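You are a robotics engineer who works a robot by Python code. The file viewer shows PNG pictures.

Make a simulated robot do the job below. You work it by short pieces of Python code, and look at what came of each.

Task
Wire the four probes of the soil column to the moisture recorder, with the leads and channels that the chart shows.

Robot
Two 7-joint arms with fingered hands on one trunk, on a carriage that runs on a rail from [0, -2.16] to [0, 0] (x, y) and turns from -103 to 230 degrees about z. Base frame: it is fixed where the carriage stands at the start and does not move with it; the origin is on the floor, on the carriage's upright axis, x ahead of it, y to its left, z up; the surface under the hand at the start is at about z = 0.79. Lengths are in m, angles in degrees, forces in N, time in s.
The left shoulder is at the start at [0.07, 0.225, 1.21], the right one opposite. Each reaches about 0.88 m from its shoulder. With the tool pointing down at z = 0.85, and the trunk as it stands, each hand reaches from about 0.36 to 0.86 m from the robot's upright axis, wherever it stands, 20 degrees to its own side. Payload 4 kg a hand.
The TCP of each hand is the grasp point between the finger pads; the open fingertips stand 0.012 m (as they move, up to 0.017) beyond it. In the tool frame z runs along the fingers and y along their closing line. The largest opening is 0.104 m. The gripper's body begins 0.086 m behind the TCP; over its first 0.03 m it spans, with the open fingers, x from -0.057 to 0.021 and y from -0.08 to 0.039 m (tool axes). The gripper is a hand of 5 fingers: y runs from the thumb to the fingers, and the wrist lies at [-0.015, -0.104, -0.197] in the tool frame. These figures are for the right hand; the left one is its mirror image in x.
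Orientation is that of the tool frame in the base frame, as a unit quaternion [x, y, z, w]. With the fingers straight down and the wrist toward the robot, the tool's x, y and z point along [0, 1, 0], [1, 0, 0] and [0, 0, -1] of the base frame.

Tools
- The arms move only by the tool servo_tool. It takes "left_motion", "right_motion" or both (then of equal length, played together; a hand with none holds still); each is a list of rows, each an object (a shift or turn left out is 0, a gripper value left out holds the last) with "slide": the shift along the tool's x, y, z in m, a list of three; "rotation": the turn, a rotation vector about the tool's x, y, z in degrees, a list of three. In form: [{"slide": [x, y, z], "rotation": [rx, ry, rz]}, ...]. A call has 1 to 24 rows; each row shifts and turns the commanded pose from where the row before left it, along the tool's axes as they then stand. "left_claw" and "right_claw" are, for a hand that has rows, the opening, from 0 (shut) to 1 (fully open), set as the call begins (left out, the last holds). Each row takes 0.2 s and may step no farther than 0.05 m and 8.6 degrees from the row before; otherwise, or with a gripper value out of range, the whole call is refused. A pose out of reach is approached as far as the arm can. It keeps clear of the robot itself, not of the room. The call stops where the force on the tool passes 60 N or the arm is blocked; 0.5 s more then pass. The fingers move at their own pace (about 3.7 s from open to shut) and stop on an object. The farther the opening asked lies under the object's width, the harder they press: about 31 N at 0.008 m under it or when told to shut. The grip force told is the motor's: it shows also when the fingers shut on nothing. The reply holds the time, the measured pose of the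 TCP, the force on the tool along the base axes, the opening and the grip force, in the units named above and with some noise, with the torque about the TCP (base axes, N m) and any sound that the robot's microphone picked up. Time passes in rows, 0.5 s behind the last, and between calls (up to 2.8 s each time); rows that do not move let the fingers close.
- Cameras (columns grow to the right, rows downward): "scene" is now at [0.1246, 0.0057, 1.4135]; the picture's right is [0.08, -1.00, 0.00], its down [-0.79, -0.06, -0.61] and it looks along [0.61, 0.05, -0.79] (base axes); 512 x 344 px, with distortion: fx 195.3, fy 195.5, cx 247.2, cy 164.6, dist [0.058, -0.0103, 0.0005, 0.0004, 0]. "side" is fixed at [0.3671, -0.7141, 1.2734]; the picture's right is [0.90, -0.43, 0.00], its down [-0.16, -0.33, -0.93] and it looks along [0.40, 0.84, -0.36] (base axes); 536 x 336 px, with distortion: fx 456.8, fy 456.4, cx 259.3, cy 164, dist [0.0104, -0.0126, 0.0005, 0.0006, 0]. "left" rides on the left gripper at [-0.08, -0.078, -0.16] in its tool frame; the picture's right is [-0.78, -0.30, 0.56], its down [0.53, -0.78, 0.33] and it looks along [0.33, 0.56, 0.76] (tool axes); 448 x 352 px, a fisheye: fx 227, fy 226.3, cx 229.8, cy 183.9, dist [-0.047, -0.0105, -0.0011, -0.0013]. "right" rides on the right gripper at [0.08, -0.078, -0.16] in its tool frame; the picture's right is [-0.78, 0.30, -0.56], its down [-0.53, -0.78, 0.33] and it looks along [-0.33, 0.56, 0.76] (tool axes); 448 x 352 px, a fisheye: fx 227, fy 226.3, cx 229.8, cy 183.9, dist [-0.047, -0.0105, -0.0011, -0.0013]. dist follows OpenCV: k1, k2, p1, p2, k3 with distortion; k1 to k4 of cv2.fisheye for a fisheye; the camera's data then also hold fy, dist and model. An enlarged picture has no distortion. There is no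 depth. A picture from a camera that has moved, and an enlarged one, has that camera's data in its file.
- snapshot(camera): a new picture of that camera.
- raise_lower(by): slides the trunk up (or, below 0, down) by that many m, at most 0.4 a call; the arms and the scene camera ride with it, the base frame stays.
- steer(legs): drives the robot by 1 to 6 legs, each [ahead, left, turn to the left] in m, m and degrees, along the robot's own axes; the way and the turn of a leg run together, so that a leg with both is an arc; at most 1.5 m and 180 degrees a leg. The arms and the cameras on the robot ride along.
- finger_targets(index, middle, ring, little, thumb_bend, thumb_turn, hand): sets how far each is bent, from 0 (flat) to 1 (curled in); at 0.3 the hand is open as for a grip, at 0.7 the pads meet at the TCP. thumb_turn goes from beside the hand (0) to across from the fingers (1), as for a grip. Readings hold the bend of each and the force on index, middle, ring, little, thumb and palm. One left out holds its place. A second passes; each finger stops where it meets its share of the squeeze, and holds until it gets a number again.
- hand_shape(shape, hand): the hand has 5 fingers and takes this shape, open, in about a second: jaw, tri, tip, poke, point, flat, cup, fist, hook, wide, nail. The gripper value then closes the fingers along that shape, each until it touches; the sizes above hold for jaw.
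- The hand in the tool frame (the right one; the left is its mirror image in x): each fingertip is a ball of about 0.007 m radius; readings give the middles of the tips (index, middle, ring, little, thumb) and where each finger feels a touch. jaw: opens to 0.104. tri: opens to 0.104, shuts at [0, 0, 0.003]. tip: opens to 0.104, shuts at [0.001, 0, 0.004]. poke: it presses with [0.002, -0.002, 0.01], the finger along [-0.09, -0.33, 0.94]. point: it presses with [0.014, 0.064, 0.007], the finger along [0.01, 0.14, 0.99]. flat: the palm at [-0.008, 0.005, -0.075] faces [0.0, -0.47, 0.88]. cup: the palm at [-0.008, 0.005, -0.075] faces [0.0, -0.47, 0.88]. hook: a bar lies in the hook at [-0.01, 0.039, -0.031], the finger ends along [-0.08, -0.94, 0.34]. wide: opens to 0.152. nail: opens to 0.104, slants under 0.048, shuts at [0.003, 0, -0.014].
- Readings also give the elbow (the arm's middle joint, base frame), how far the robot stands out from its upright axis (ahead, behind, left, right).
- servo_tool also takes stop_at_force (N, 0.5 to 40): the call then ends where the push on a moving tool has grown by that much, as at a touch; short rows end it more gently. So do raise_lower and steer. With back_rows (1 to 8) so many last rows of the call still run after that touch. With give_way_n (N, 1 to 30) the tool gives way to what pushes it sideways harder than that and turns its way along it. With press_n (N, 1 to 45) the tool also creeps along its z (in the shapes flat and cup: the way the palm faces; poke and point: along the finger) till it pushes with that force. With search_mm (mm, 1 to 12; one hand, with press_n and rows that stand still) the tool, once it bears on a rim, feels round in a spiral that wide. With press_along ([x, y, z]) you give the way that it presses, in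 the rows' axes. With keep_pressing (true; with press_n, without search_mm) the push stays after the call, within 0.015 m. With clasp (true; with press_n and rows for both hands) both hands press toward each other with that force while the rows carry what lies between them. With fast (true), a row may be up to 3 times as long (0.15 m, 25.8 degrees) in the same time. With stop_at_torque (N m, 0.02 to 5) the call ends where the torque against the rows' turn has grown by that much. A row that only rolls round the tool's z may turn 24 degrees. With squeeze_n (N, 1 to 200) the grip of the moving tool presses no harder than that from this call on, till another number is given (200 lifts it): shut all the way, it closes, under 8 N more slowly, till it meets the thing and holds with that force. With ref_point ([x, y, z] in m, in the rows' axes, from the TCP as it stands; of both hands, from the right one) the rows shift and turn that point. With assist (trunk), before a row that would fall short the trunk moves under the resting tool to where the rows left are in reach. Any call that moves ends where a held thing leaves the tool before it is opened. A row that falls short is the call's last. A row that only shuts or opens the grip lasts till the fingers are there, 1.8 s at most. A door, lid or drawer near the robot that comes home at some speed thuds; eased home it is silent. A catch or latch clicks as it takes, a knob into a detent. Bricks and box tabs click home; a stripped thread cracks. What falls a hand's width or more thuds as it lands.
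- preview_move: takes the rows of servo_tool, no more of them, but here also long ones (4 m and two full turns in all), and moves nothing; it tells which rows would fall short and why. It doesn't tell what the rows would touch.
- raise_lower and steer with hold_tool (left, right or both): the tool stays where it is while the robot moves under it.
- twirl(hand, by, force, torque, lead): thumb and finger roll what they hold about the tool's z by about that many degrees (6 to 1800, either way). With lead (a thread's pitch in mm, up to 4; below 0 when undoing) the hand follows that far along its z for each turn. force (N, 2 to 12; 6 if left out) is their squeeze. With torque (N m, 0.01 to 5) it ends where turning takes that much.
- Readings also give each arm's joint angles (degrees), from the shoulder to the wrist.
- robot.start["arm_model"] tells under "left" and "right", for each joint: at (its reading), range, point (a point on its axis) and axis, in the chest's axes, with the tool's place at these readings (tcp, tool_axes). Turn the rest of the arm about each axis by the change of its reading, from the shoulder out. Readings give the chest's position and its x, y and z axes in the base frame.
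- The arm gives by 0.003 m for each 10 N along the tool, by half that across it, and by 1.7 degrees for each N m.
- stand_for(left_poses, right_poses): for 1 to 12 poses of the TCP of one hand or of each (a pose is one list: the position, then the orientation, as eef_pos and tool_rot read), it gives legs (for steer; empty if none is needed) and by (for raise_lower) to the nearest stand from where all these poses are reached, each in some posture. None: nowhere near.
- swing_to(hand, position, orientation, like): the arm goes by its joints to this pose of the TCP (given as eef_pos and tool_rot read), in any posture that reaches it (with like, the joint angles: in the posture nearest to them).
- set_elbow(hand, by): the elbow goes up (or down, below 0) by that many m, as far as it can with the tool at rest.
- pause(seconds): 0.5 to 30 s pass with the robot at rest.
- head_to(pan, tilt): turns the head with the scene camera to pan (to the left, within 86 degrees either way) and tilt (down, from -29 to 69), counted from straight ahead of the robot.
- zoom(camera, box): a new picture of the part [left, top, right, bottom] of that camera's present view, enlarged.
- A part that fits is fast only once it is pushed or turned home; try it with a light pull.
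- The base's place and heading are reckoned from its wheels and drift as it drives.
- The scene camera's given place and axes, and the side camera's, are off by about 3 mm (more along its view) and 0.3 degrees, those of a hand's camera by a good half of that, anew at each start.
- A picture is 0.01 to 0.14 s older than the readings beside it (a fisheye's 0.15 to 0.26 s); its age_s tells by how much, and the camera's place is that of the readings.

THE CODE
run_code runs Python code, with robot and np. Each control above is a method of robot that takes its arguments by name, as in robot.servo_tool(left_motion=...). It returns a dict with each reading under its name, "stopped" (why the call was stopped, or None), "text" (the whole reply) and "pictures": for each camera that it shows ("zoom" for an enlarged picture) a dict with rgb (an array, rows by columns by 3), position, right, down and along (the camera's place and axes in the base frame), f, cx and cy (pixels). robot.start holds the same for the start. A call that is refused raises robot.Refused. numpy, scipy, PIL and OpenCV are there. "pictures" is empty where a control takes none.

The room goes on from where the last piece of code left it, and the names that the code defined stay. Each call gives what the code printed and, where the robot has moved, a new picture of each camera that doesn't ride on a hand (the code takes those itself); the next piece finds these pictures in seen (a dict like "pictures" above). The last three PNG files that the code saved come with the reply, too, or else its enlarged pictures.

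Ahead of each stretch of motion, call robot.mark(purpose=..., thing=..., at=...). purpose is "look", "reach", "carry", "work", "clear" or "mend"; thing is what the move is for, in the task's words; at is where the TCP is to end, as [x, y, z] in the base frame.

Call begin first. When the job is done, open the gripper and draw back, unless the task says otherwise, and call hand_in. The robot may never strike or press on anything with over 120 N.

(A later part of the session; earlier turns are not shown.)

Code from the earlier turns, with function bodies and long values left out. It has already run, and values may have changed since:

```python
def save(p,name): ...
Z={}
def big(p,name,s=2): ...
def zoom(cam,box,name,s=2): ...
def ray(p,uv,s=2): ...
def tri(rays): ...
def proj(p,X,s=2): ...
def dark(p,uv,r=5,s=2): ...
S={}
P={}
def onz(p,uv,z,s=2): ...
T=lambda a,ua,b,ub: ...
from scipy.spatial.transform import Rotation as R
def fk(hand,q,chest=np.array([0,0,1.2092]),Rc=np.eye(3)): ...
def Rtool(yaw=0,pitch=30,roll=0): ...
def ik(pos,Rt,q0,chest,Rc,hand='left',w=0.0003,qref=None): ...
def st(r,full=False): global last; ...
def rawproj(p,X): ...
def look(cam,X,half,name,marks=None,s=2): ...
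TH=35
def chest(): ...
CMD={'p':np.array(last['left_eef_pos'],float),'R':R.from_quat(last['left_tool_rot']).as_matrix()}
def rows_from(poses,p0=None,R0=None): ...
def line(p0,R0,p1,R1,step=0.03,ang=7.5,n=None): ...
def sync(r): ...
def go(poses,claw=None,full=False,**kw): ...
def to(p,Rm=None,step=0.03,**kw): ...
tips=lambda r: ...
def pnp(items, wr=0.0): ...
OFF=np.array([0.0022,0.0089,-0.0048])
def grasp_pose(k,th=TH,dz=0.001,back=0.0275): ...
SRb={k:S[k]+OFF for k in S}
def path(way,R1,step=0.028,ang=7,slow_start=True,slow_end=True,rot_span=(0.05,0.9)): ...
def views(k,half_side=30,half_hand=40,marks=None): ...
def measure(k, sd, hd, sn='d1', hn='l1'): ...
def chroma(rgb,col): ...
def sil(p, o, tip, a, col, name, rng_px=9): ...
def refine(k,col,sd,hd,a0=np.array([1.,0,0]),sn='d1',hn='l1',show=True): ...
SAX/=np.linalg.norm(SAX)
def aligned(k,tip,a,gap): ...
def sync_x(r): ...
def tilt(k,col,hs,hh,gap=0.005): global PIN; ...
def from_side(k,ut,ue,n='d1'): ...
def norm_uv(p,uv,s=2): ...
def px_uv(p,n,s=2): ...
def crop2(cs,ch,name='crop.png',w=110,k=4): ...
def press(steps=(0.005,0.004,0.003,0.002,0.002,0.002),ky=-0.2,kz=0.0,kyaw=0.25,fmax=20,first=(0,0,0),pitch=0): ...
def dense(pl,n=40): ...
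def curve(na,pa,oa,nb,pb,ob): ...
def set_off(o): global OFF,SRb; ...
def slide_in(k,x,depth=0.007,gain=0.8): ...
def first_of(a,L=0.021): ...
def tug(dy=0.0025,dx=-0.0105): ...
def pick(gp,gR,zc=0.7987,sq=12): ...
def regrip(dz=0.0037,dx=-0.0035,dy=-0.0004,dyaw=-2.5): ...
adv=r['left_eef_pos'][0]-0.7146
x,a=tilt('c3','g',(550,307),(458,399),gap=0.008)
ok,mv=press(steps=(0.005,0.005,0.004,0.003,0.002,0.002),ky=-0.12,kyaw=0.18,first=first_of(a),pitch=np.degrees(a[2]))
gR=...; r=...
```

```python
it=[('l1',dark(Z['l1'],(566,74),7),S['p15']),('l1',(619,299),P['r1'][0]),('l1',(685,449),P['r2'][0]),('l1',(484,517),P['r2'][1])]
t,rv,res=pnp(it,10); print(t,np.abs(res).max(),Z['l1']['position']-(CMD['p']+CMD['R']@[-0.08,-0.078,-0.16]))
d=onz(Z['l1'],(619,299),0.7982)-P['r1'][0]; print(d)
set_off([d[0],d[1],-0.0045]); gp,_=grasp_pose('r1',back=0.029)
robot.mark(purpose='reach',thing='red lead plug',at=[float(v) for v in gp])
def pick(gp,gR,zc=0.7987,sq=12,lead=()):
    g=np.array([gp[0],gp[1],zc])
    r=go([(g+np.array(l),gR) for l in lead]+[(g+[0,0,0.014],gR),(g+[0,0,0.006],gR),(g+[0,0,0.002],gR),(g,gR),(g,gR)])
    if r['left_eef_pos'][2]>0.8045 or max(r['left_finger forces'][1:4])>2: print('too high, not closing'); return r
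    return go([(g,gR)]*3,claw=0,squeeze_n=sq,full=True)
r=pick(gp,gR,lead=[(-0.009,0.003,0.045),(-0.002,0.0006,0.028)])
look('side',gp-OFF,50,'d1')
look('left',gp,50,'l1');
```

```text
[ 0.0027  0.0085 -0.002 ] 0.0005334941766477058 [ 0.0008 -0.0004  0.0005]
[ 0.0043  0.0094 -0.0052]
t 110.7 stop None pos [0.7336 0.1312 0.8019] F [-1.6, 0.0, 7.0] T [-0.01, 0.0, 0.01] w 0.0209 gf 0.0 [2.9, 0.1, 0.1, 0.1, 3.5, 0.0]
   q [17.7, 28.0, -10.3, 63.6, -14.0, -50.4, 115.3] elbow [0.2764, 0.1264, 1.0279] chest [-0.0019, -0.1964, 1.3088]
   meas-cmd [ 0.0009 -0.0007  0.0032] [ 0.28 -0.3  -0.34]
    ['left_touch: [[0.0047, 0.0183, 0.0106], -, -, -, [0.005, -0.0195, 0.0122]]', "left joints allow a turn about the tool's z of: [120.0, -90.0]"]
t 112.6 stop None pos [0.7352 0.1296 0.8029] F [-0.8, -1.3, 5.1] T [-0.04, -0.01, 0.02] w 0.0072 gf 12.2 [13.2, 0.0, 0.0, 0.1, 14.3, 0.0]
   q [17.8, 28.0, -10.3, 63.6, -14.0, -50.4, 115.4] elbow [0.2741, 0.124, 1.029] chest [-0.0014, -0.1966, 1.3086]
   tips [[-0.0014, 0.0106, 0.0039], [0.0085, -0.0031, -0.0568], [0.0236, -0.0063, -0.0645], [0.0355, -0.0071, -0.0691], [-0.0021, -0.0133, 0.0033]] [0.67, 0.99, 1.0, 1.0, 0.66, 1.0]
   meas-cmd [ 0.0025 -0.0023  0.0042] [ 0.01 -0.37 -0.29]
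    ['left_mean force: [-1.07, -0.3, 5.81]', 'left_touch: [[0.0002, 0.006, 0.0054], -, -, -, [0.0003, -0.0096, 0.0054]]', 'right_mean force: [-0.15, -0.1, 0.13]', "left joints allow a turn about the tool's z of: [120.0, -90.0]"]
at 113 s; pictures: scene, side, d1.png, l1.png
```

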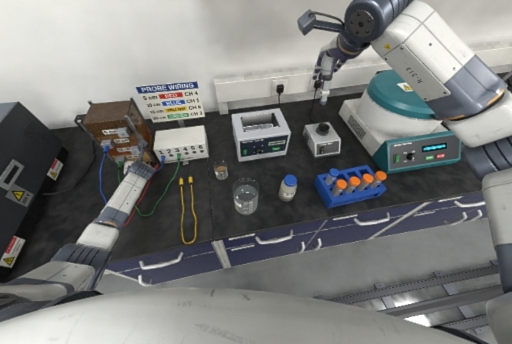

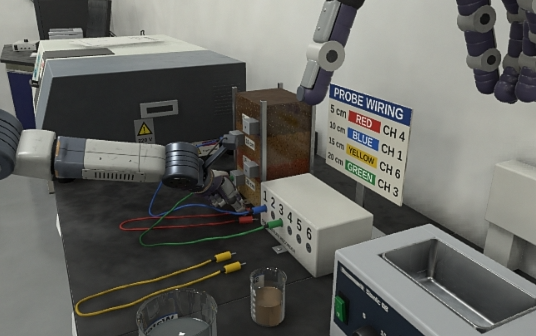

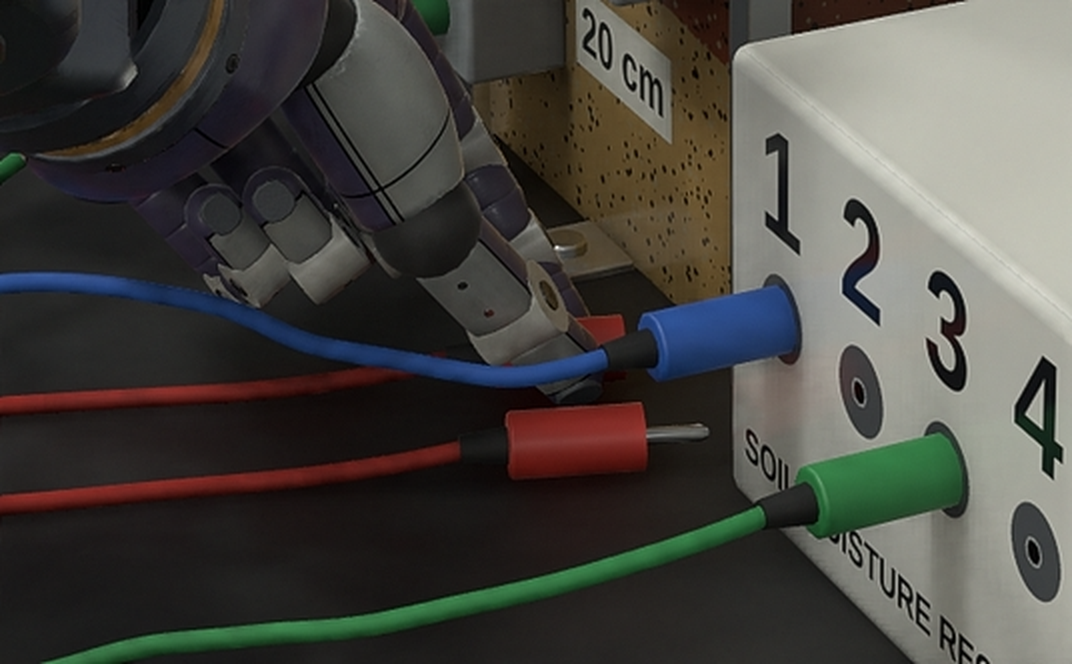

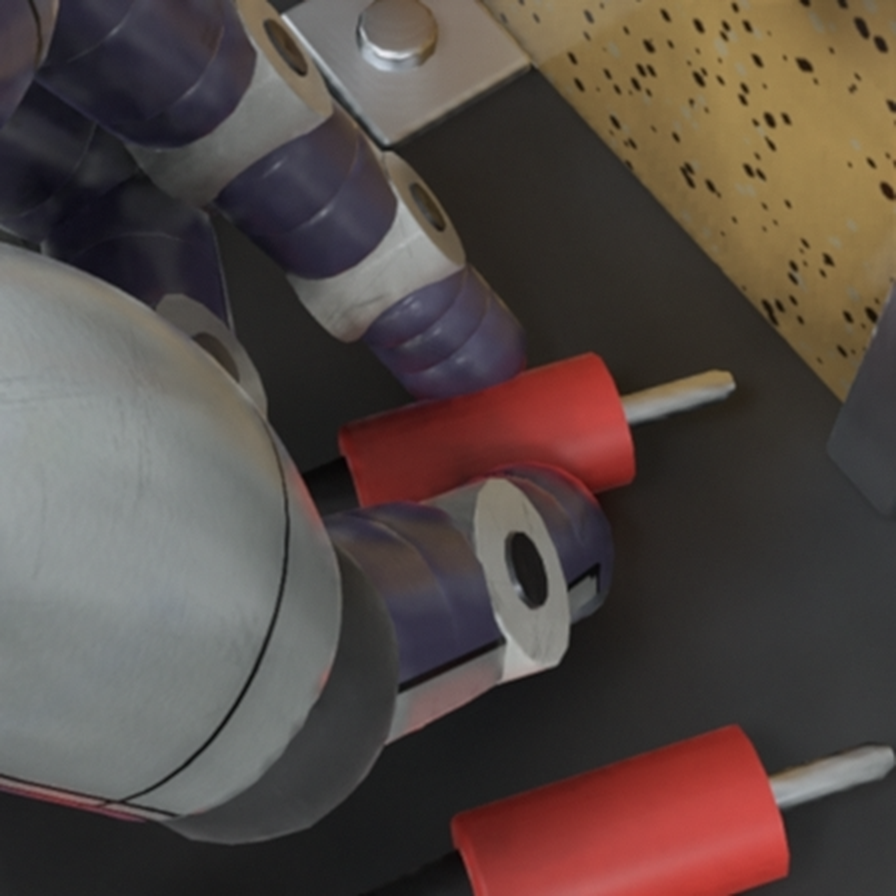

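```python
set_off([0.003,0.008,-0.003])
TIP0=np.array([-0.021,-0.002,0.0212])
Ri=Rtool(2,TH,0); pre=SRb['p5']-[0.007,0,0]-Ri@TIP0
robot.mark(purpose='carry',thing='red lead plug to the 5 cm probe',at=[float(x) for x in pre])
p0=CMD['p'].copy()
ps=path([p0+[-0.005,0.001,0.02],[0.698,0.14,0.86],[0.688,0.142,0.93],pre+[-0.012,0,-0.008],pre],Ri,rot_span=(0.15,0.85),step=0.025)
print([round((p+Rm@TIP0)[0],3) for p,Rm in ps],[round(p[2],3) for p,Rm in ps])
r=go(ps+ps[-1:]*2,full=True)
look('side',[0.64,0.12,0.87],85,'d2',[P[k][i] for k in ('r2','y1','y2') for i in (0,1)])
views('p5')
```

```text
[np.float64(0.759), np.float64(0.756), np.float64(0.745), np.float64(0.73), np.float64(0.724), np.float64(0.72), np.float64(0.718), np.float64(0.717), np.float64(0.72), np.float64(0.725), np.float64(0.732), np.float64(0.739)] [np.float64(0.805), np.float64(0.814), np.float64(0.833), np.float64(0.851), np.float64(0.871), np.float64(0.893), np.float64(0.916), np.float64(0.939), np.float64(0.963), np.float64(0.984), np.float64(0.993), np.float64(0.996)]
t 115.6 stop None pos [0.7089 0.1436 0.9971] F [0.5, 0.9, 0.1] T [0.0, -0.01, 0.03] w 0.0081 gf 6.3 [5.3, 0.0, 0.0, 0.0, 5.4, 0.0]
   q [22.9, 30.8, -5.4, 91.6, -14.3, -93.5, 114.3] elbow [0.299, 0.1334, 1.047] chest [-0.0009, -0.1953, 1.3106]
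   tips [[-0.001, 0.0106, 0.0039], [0.0079, -0.0032, -0.0583], [0.0249, -0.005, -0.0648], [0.0366, -0.0052, -0.0702], [-0.0008, -0.0141, 0.0037]] [0.66, 1.0, 1.0, 1.0, 0.66, 1.0]
   meas-cmd [-0.0005  0.0008  0.0008] [-0.14 -0.28 -0.  ]
    ['left_mean force: [-0.16, 0.17, -0.12]', 'left_touch: [[-0.0008, 0.0059, 0.0048], -, -, -, [-0.0003, -0.0066, 0.0054]]', 'right_mean force: [-0.1, 0.3, 0.09]', "left joints allow a turn about the tool's z of: [360.0, -160.0]"]
at 116 s; pictures: scene, side, d2.png, d1.png, l1.png
```

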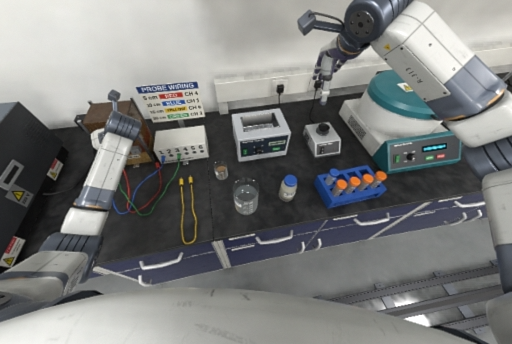

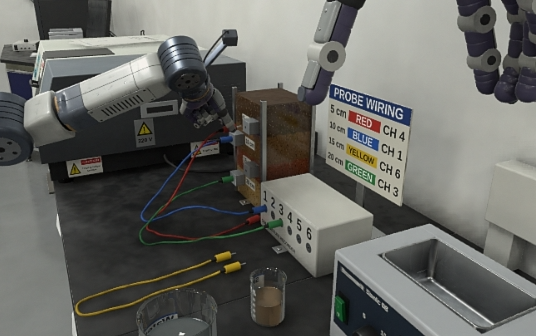

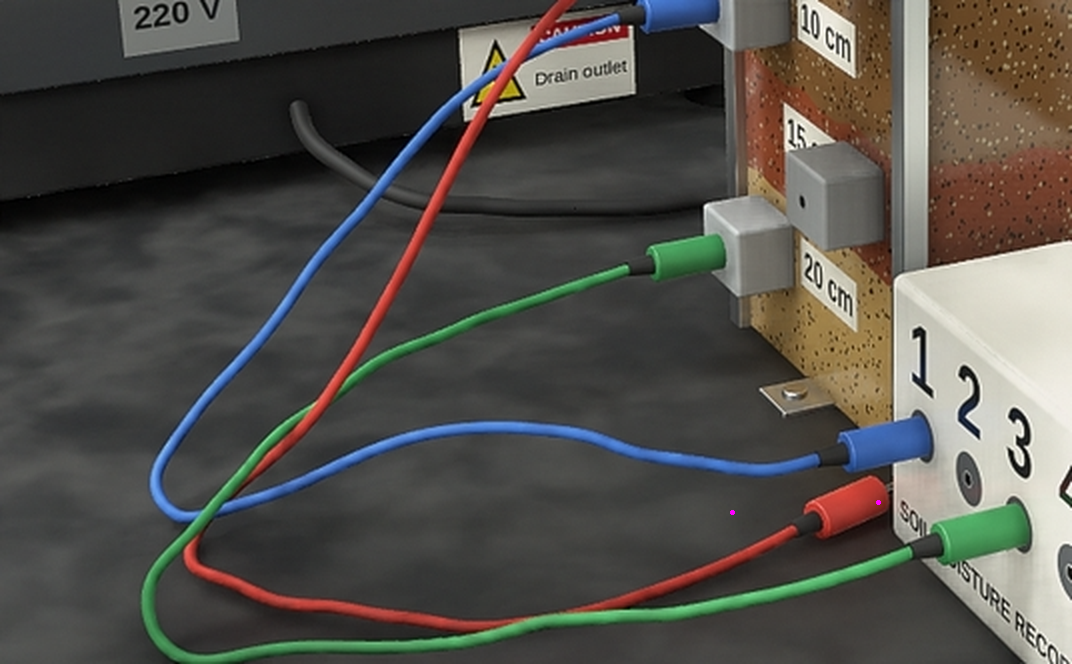

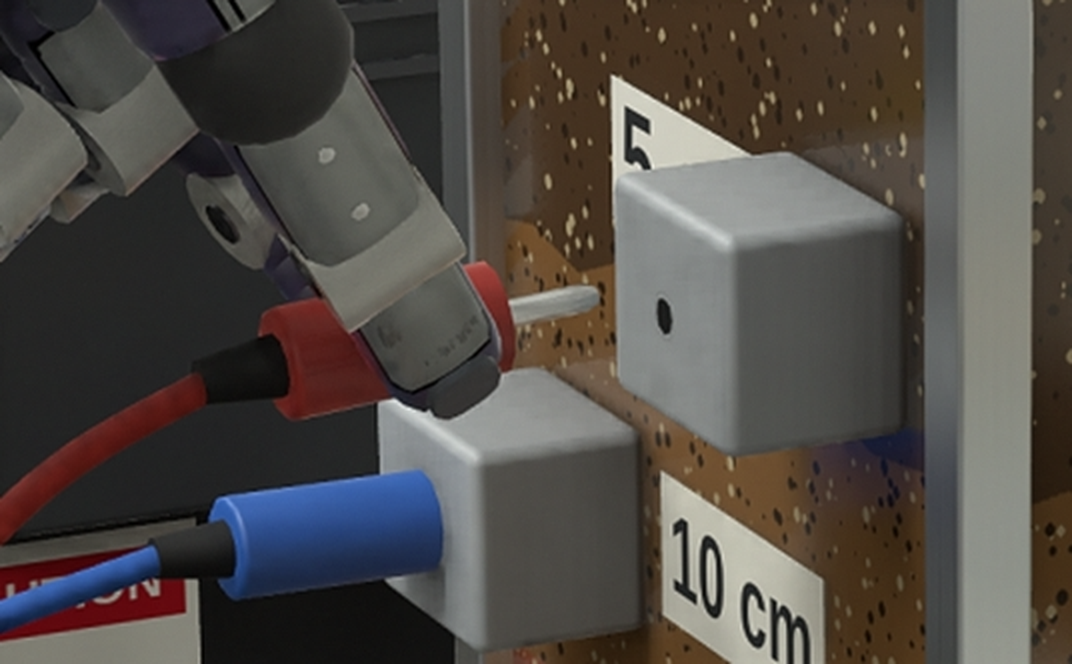

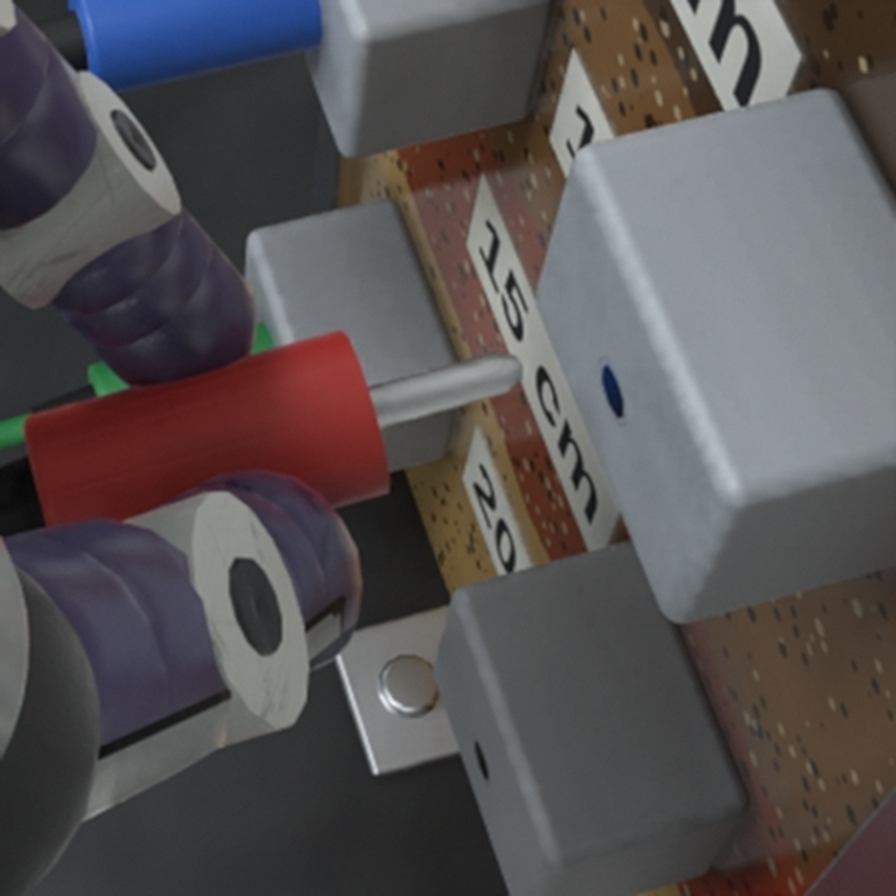

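```python
x,a=refine('p5','r',dict(hole=(665,316),tip=(600,296)),dict(hole=(612,391),tip=(522,369)),a0=np.array([1,0,0.08]),show=False)
p1,R1=aligned('p5',x,a,0.002)
robot.mark(purpose='work',thing='red lead plug into the 5 cm probe',at=[float(v) for v in p1+SAX*0.0145])
r=go(line(CMD['p'],CMD['R'],p1,R1,n=2)+[(p1,R1)]*2)
views('p5')
```

```text
tip-hole mm [-7.37  2.79  2.75] res [-0.04  0.01 -0.  ] yaw -1.24 pitch up 4.59 rad 0.00685 n [26, 33] med 0.033
tip in tool [-0.0224  0.0008  0.0188]
t 116.8 stop None pos [0.7146 0.1382 0.9959] F [0.2, -0.8, 0.0] T [0.0, -0.01, -0.03] w 0.008 gf 5.5 [5.2, 0.1, 0.1, 0.1, 5.3, 0.0]
   q [27.4, 29.7, -6.9, 87.4, -14.3, -97.4, 111.7] elbow [0.3178, 0.1235, 1.056] chest [-0.0011, -0.195, 1.3106]
   meas-cmd [-0.0005 -0.0011  0.0001] [-0.12 -0.23 -0.23]
    ['left_mean force: [0.18, 0.07, -0.46]', 'left_touch: [[-0.0004, 0.0062, 0.0047], -, -, -, [0.0001, -0.0073, 0.0052]]', 'right_mean force: [-0.17, 0.37, 0.07]', "left joints allow a turn about the tool's z of: [120.0, -130.0]"]
at 117 s; pictures: scene, side, d1.png, l1.png
```

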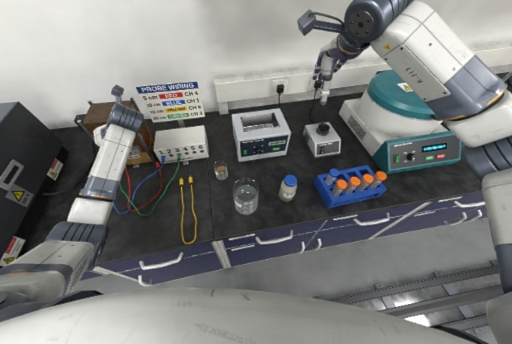

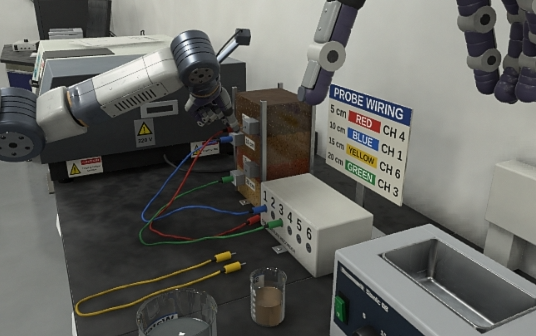

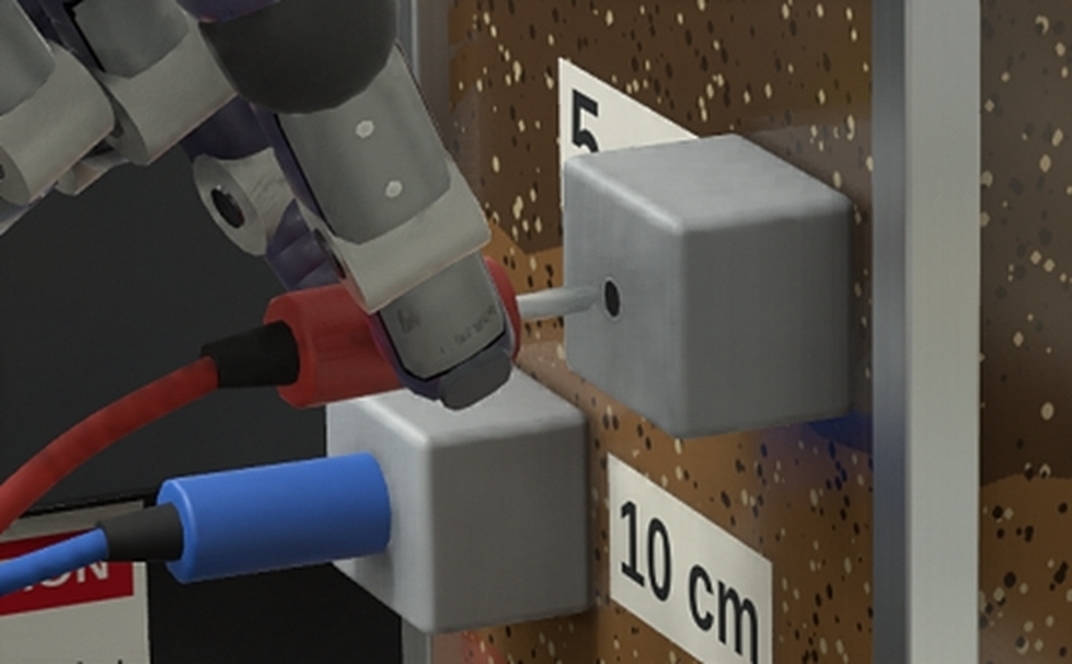

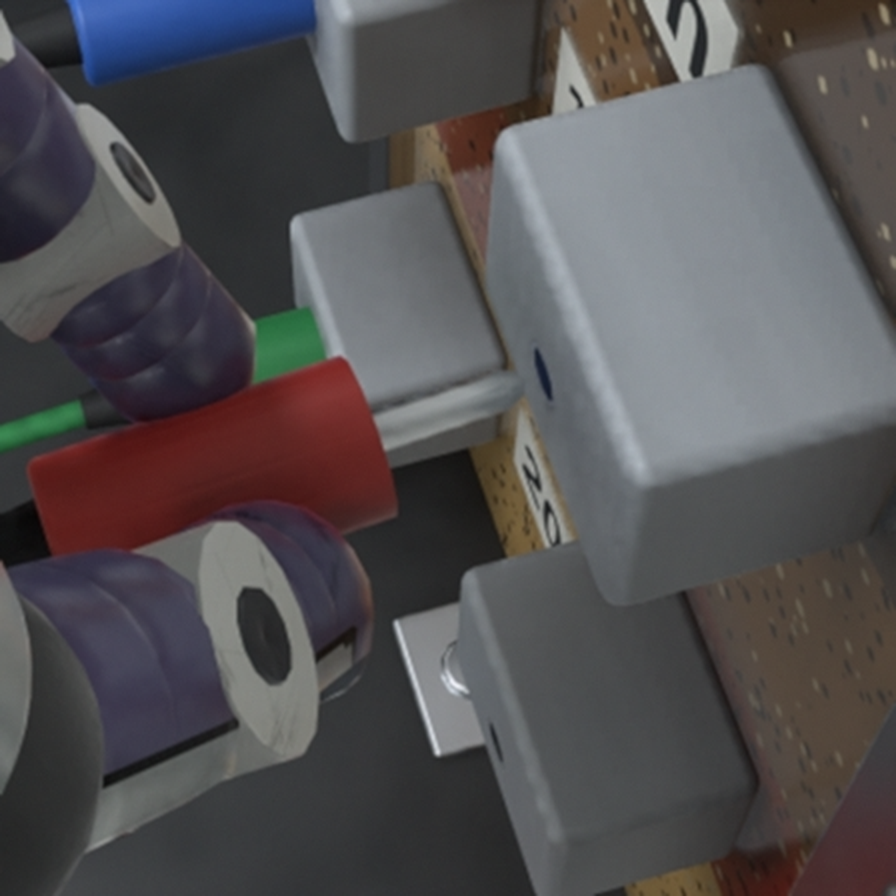

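```python
x,a=refine('p5','r',dict(hole=(612,298),tip=(598,296)),dict(hole=(543,375),tip=(522,384)),a0=np.array([1,0,0.04]),show=False)
r=slide_in('p5',x,depth=0.0105)
views('p5')
```

```text
tip-hole mm [-2.09 -0.57  0.7 ] res [ 0.01 -0.    0.  ] yaw 3.15 pitch up 1.08 rad 0.00685 n [25, 31] med 0.022
tip in tool [-0.0226  0.0002  0.0181]
t 118.6 stop None pos [0.727  0.1401 0.996 ] F [-4.7, -0.4, -0.1] T [0.01, 0.01, -0.02] w 0.0077 gf 12.0 [8.4, 0.0, 0.1, 0.0, 8.6, 0.0]
   q [29.5, 29.3, -7.3, 83.9, -14.6, -95.9, 111.4] elbow [0.3291, 0.1205, 1.0594] chest [-0.001, -0.195, 1.3109]
   meas-cmd [-0.0007  0.0003  0.0007] [-0.01 -0.22 -0.2 ]
    ['left_touch: [[0.0002, 0.0052, 0.0048], -, -, -, [0.0003, -0.007, 0.0032]]', "left joints allow a turn about the tool's z of: [120.0, -120.0]"]
at 119 s; pictures: scene, side, d1.png, l1.png
```

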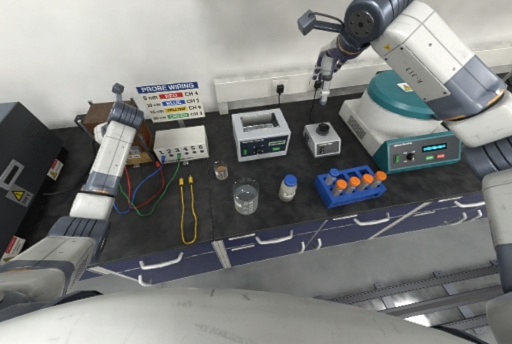

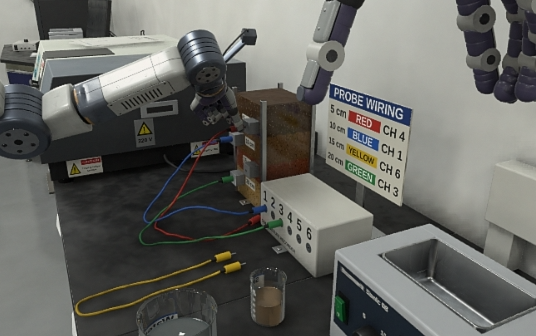

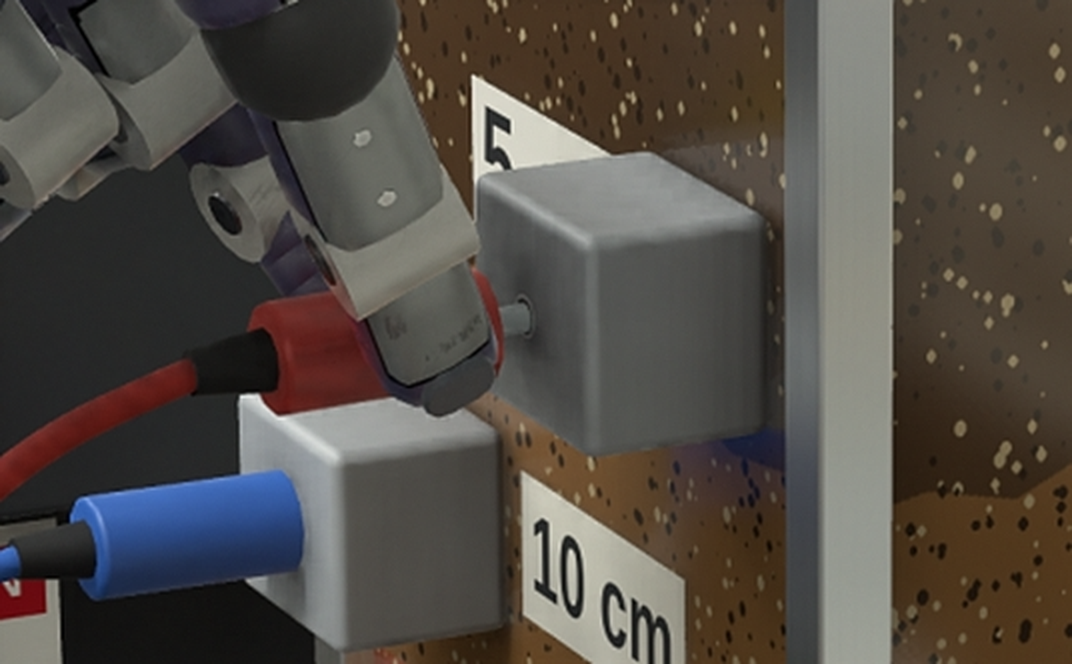

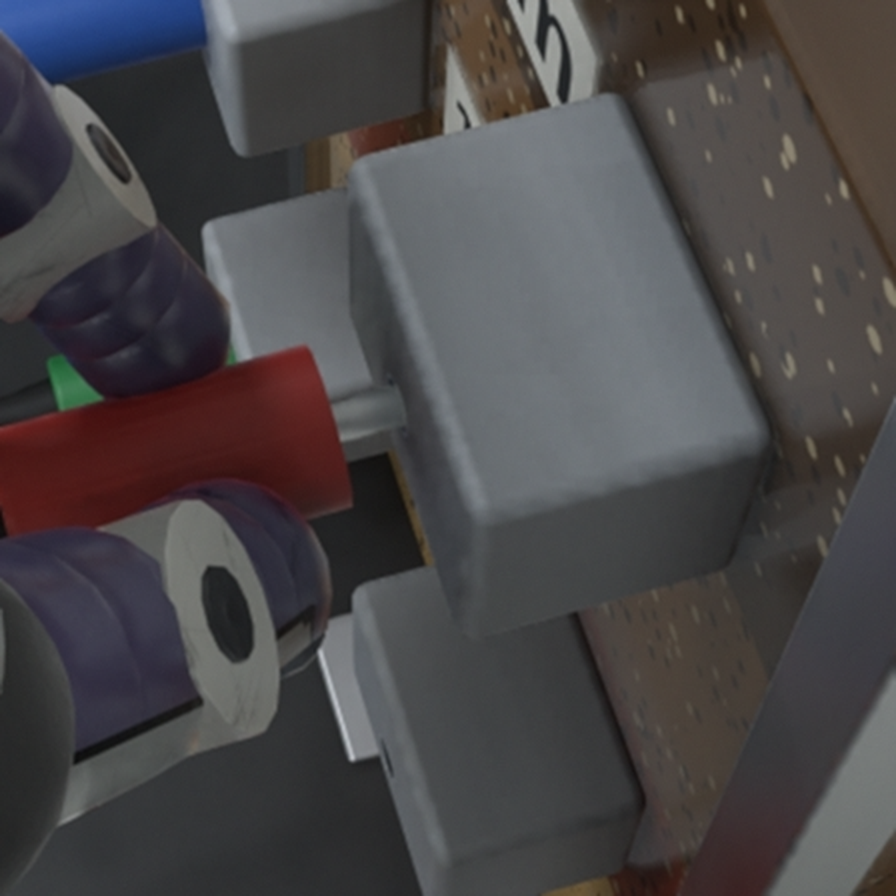

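```python
def regrip(dz=0.0045,dx=-0.0045,dy=-0.0004,dyaw=-2.5,dpitch=4):
    c=CMD['p'].copy(); R0=CMD['R']; R1=R.from_euler('yz',[-dpitch,dyaw],degrees=True).as_matrix()@R0
    dn=np.cross(R0[:,1],SAX); dn/=np.linalg.norm(dn)
    r=go([(c+[-0.001,0,0],R0)]*2,claw=0.2)
    if max(r['left_finger forces'])>2: r=go([(c+[-0.001,0,0],R0)]*2)
    p=c+[dx,dy,0]+dn*dz
    r=go([(p,R1)]*2)
    return go([(p,R1)]*3,claw=0,squeeze_n=200,full=True)
r=regrip(dz=0.005,dx=-0.005,dy=-0.0006,dpitch=7)
views('p5')
```

```text
t 119.5 stop None pos [0.728  0.1391 0.9947] F [1.1, 0.2, -0.5] T [0.0, 0.0, -0.01] w 0.0192 gf 0.0 [0.1, 0.0, 0.0, 0.0, 0.0, 0.1]
   q [29.5, 29.2, -7.4, 84.1, -14.6, -95.9, 111.5] elbow [0.3276, 0.1168, 1.0608] chest [-0.0013, -0.1957, 1.3097]
   meas-cmd [ 0.0013 -0.0007 -0.0006] [-0.01 -0.22 -0.2 ]
    ["left joints allow a turn about the tool's z of: [120.0, -120.0]"]
t 120.4 stop None pos [0.7244 0.1381 0.9892] F [1.1, -0.1, 0.8] T [0.01, -0.02, -0.02] w 0.0193 gf 0.0 [0.0, 0.0, 0.0, 0.1, 0.0, 0.1]
   q [23.3, 29.8, -5.7, 89.1, -15.5, -89.2, 115.6] elbow [0.3014, 0.131, 1.0465] chest [0.0005, -0.1969, 1.3096]
   meas-cmd [ 0.0017 -0.0011 -0.0011] [-0.07 -0.05 -0.08]
    ["left joints allow a turn about the tool's z of: [360.0, -160.0]"]
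t 122.1 stop None pos [0.7242 0.1386 0.989 ] F [-1.2, 0.8, 0.1] T [-0.01, 0.06, 0.03] w 0.0056 gf 31.4 [28.8, 0.0, 0.1, 0.0, 27.3, 0.0]
   q [23.4, 29.8, -5.7, 89.0, -15.6, -89.3, 115.6] elbow [0.3014, 0.131, 1.0465] chest [0.0005, -0.1948, 1.3092]
   tips [[-0.0009, 0.0109, 0.0037], [0.0084, -0.0034, -0.0564], [0.0248, -0.0056, -0.0637], [0.0359, -0.0076, -0.0695], [-0.0002, -0.0096, 0.0024]] [0.66, 0.99, 1.0, 1.0, 0.66, 1.0]
   meas-cmd [ 0.0015 -0.0006 -0.0013] [-0.07  0.06 -0.08]
    ['left_mean force: [0.11, 0.85, -0.17]', 'left_touch: [[-0.0019, 0.0079, 0.0027], -, -, -, [-0.0007, -0.0046, 0.0011]]', 'right_mean force: [0.23, -0.12, -0.03]', "left joints allow a turn about the tool's z of: [360.0, -160.0]"]
at 122 s; pictures: scene, side, d1.png, l1.png
```

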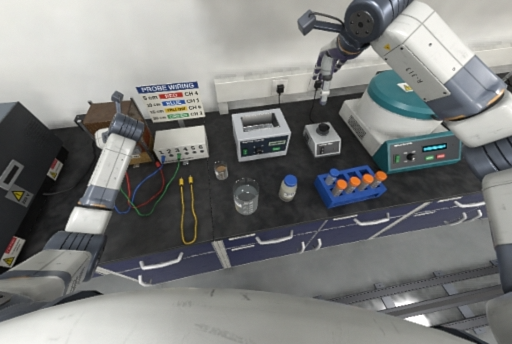

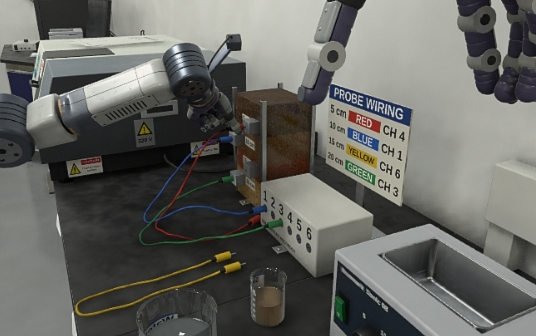

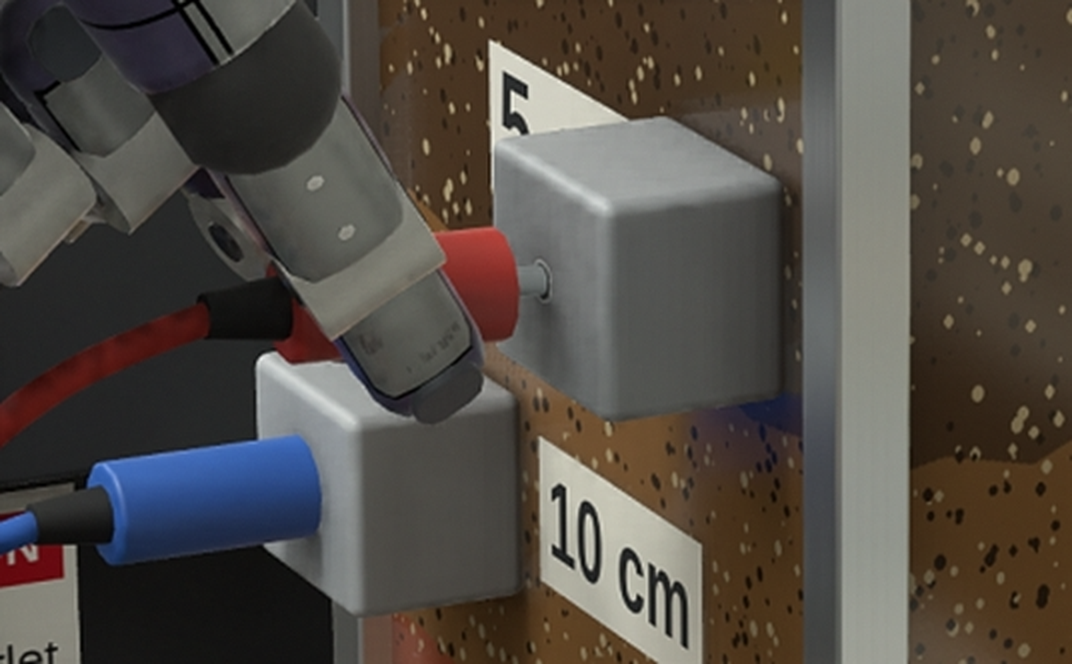

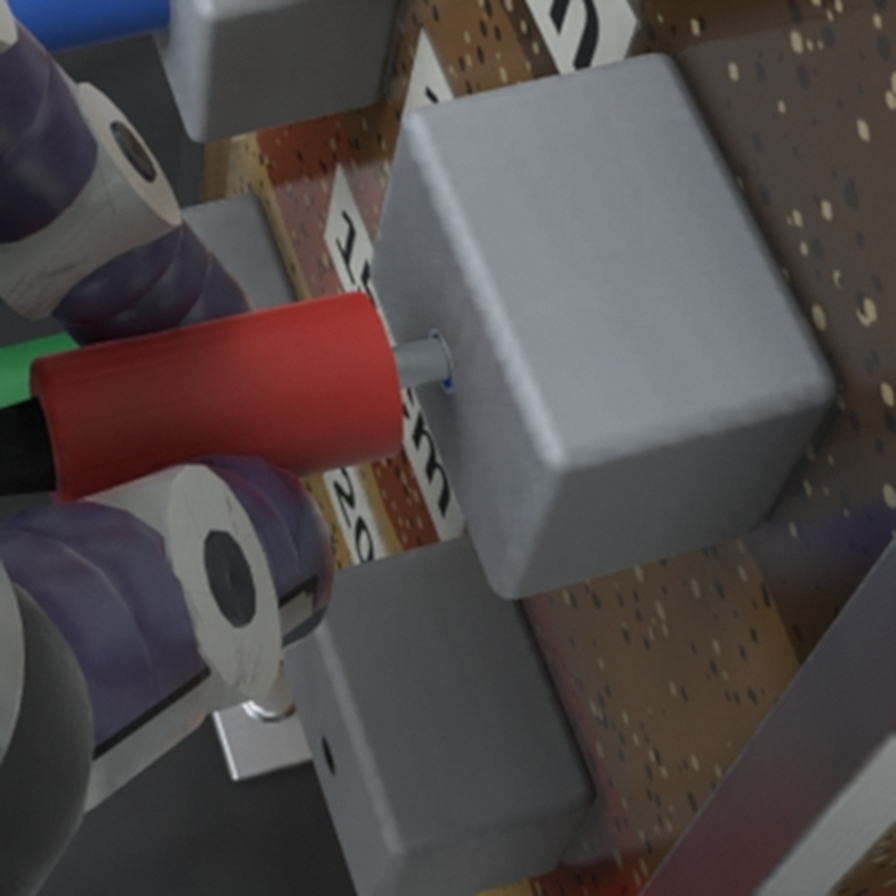

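```python
x,a=tilt('p5','r',(543,280),(442,362),gap=0.005)
ok,mv=press(steps=(0.005,0.004,0.003,0.002,0.002,0.002),ky=-0.18,kyaw=0.2,first=0.6*np.array(first_of(a)),pitch=np.degrees(a[2]))
if ok: r=go([(CMD['p']+[0.0015,0,0],CMD['R'])]*3)
views('p5')
```

```text
tip-hole mm [ 0.04  0.12 -0.04] res [ 0. -0.  0.] yaw -1.66 pitch up -1.68 rad 0.007 n [18, 38] med 0.033
tip in tool [-0.0188  0.0024  0.0136]
t 122.7 stop None pos [0.7272 0.14   0.9893] F [-6.7, 1.5, -0.9] T [0.03, 0.01, 0.05] w 0.0056 gf 30.9 [28.9, 0.0, 0.1, 0.0, 26.8, 0.0]
   q [23.6, 29.2, -6.1, 88.2, -17.2, -88.8, 117.4] elbow [0.3004, 0.1253, 1.0462] chest [-0.0015, -0.1946, 1.3097]
   meas-cmd [-0.0005  0.0021 -0.0006] [0.31 0.2  0.01]
    ['left_touch: [[-0.0012, 0.0078, 0.003], -, -, -, [0.0, -0.0046, 0.0005]]', "left joints allow a turn about the tool's z of: [360.0, -170.0]"]
   sep 0.0204 [-0.0009  0.0109  0.0037] [ 0.0012 -0.0095  0.0012]
t 123.2 stop None pos [0.7285 0.1388 0.989 ] F [-12.3, 1.3, 0.2] T [0.05, 0.06, 0.12] w 0.0056 gf 31.3 [28.6, 0.0, 0.0, 0.0, 26.5, 0.1]
   q [24.5, 28.6, -6.3, 86.8, -18.2, -88.8, 118.3] elbow [0.3065, 0.1196, 1.0459] chest [-0.0018, -0.196, 1.3095]
   meas-cmd [-0.0032  0.0012 -0.0006] [0.11 0.05 0.13]
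    ['left_touch: [[-0.0015, 0.0069, 0.0031], -, -, -, [0.0004, -0.0051, 0.0005]]', "left joints allow a turn about the tool's z of: [360.0, -170.0]"]
   sep 0.0205 [-0.0009  0.0109  0.0037] [ 0.002  -0.0096  0.002 ]
t 123.8 stop None pos [0.7303 0.1386 0.9901] F [-9.9, 0.6, 0.3] T [0.03, 0.02, 0.03] w 0.0057 gf 31.5 [28.0, 0.0, 0.0, 0.1, 26.3, 0.1]
   q [25.2, 28.1, -6.5, 85.9, -18.9, -89.2, 118.9] elbow [0.3096, 0.1163, 1.0468] chest [-0.0018, -0.1957, 1.31]
   meas-cmd [-0.0044  0.0008  0.0004] [ 0.27 -0.05 -0.  ]
    ['left_touch: [[-0.0012, 0.0081, 0.003], -, -, -, [0.0002, -0.0049, 0.001]]', "left joints allow a turn about the tool's z of: [360.0, -170.0]", 'heard: snap']
   sep 0.0203 [-0.0009  0.0109  0.0037] [ 0.0015 -0.0094  0.0015]
snapped True moved [ 0.012  -0.0014 -0.0006]
t 124.8 stop None pos [0.7322 0.1371 0.9896] F [-10.5, 0.4, -0.4] T [-0.01, 0.01, 0.06] w 0.0057 gf 31.2 [27.4, 0.1, 0.0, 0.1, 26.7, 0.1]
   q [25.4, 28.1, -6.5, 85.6, -18.8, -89.1, 118.8] elbow [0.3105, 0.1165, 1.0486] chest [-0.0018, -0.196, 1.31]
   meas-cmd [-0.004  -0.0007 -0.0001] [ 0.27 -0.05 -0.  ]
    ['left_mean force: [-10.87, 0.46, 0.16]', 'left_touch: [[-0.0006, 0.0085, 0.0031], -, -, -, [0.0002, -0.0054, 0.0012]]', 'right_mean force: [0.24, 0.21, -0.12]', "left joints allow a turn about the tool's z of: [360.0, -160.0]"]
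at 125 s; pictures: scene, side, fit.png, d1.png, l1.png
```

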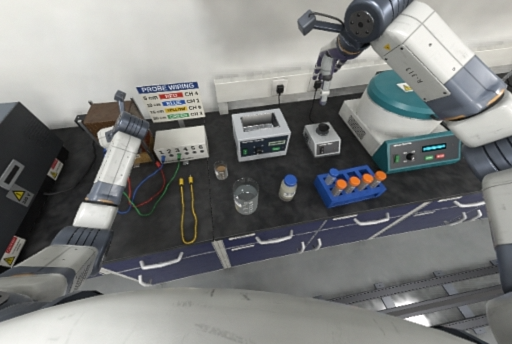

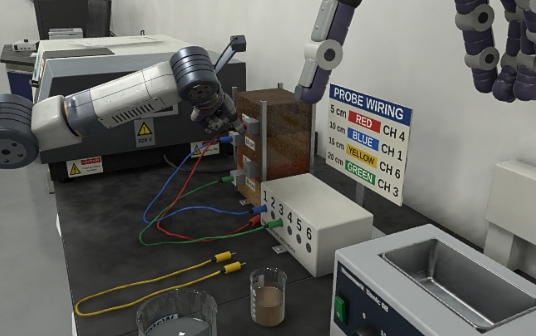

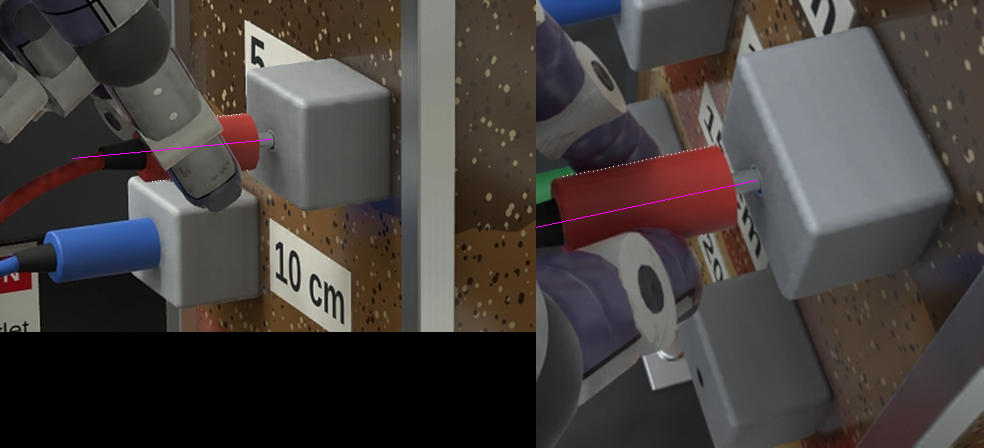

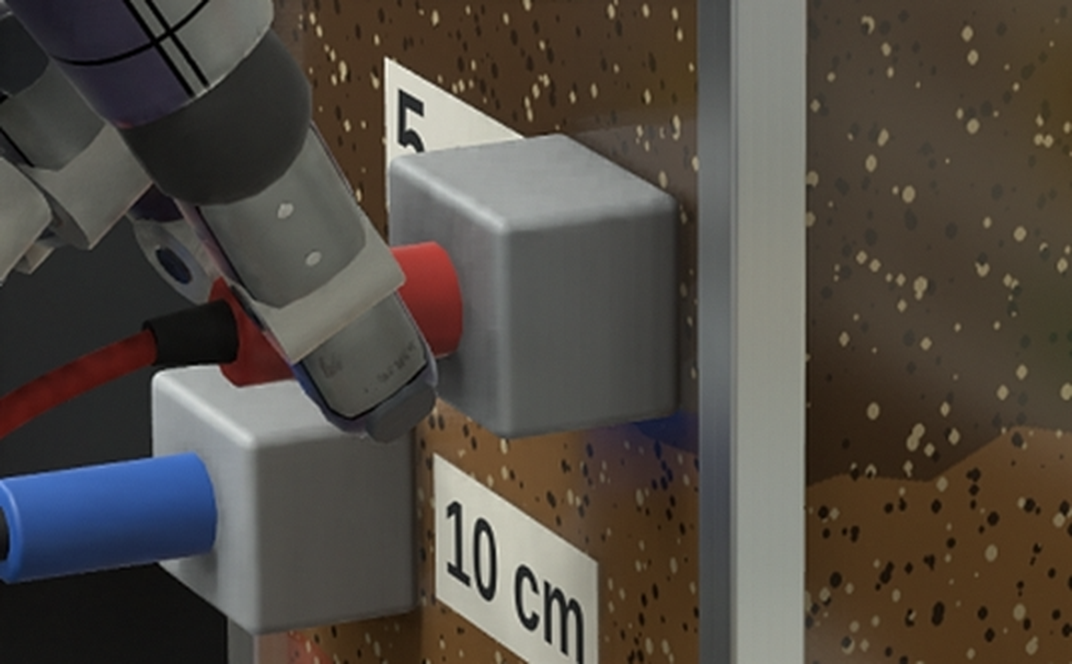

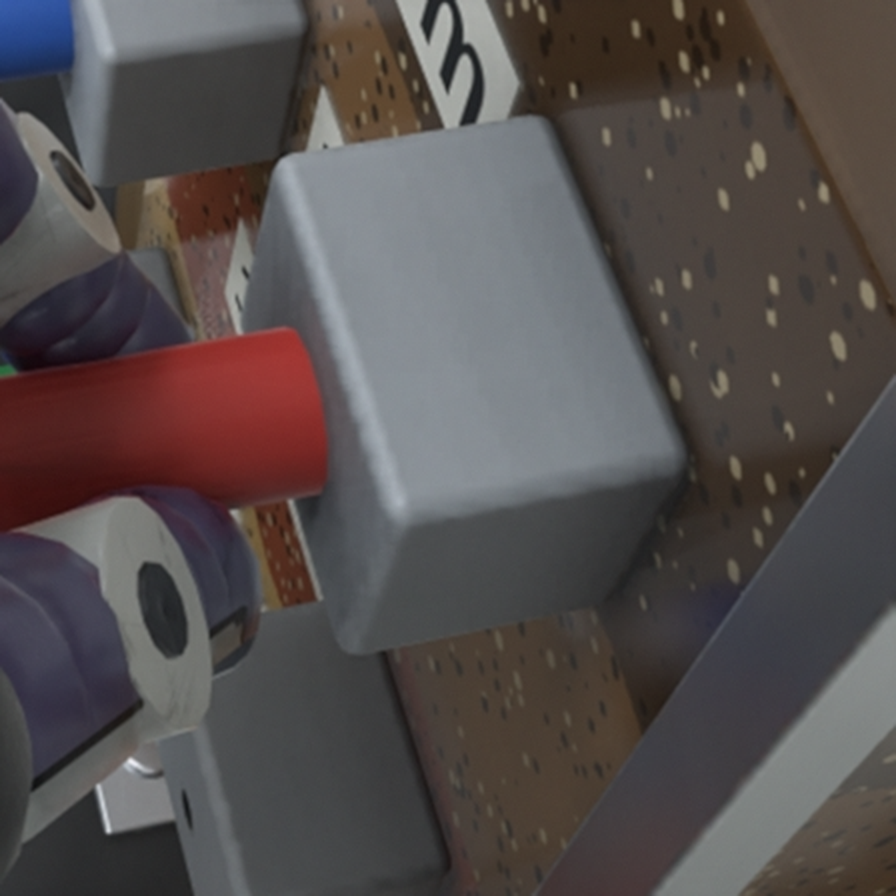

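```python
r=go([(CMD['p']+[0.002,0,0],CMD['R'])]*2)
r=tug(0.002,-0.0115)
look('left',SRb['p5'],30,'l0')
look('side',[0.68,0.07,0.82],55,'d1')
look('scene',[0.66,0.07,0.82],45,'s1');
```

```text
t 125.3 stop None pos [0.7326 0.1371 0.99  ] F [-14.7, 0.7, 0.2] T [-0.03, 0.02, 0.07] w 0.0057 gf 30.5 [28.1, 0.0, 0.1, 0.0, 27.1, 0.0]
   q [25.7, 28.0, -6.6, 85.3, -18.9, -89.1, 118.7] elbow [0.3121, 0.1153, 1.0501] chest [-0.0026, -0.1954, 1.3092]
   meas-cmd [-0.0056 -0.0007  0.0003] [0.23 0.06 0.11]
    ['left_touch: [[-0.0005, 0.0079, 0.003], -, -, -, [-0.0002, -0.0047, 0.0008]]', "left joints allow a turn about the tool's z of: [360.0, -160.0]"]
t 126.2 stop None pos [0.73   0.138  0.9881] F [3.1, -0.8, -0.2] T [0.0, 0.02, -0.01] w 0.006 gf 30.9 [26.4, 0.0, 0.0, 0.1, 27.2, 0.0]
   q [23.4, 29.1, -5.6, 88.3, -17.1, -87.7, 117.1] elbow [0.3007, 0.1247, 1.0449] chest [0.0005, -0.1954, 1.31]
   meas-cmd [ 0.0033 -0.0018 -0.0013] [ 0.04 -0.17 -0.26]
    ['left_mean force: [2.9, -0.71, -0.05]', 'left_touch: [[-0.0029, 0.0076, 0.0023], -, -, -, [-0.0012, -0.0052, 0.0007]]', 'right_mean force: [-0.5, -0.31, -0.57]', "left joints allow a turn about the tool's z of: [360.0, -170.0]"]
at 126 s; pictures: scene, side, l0.png, d1.png, s1.png
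```

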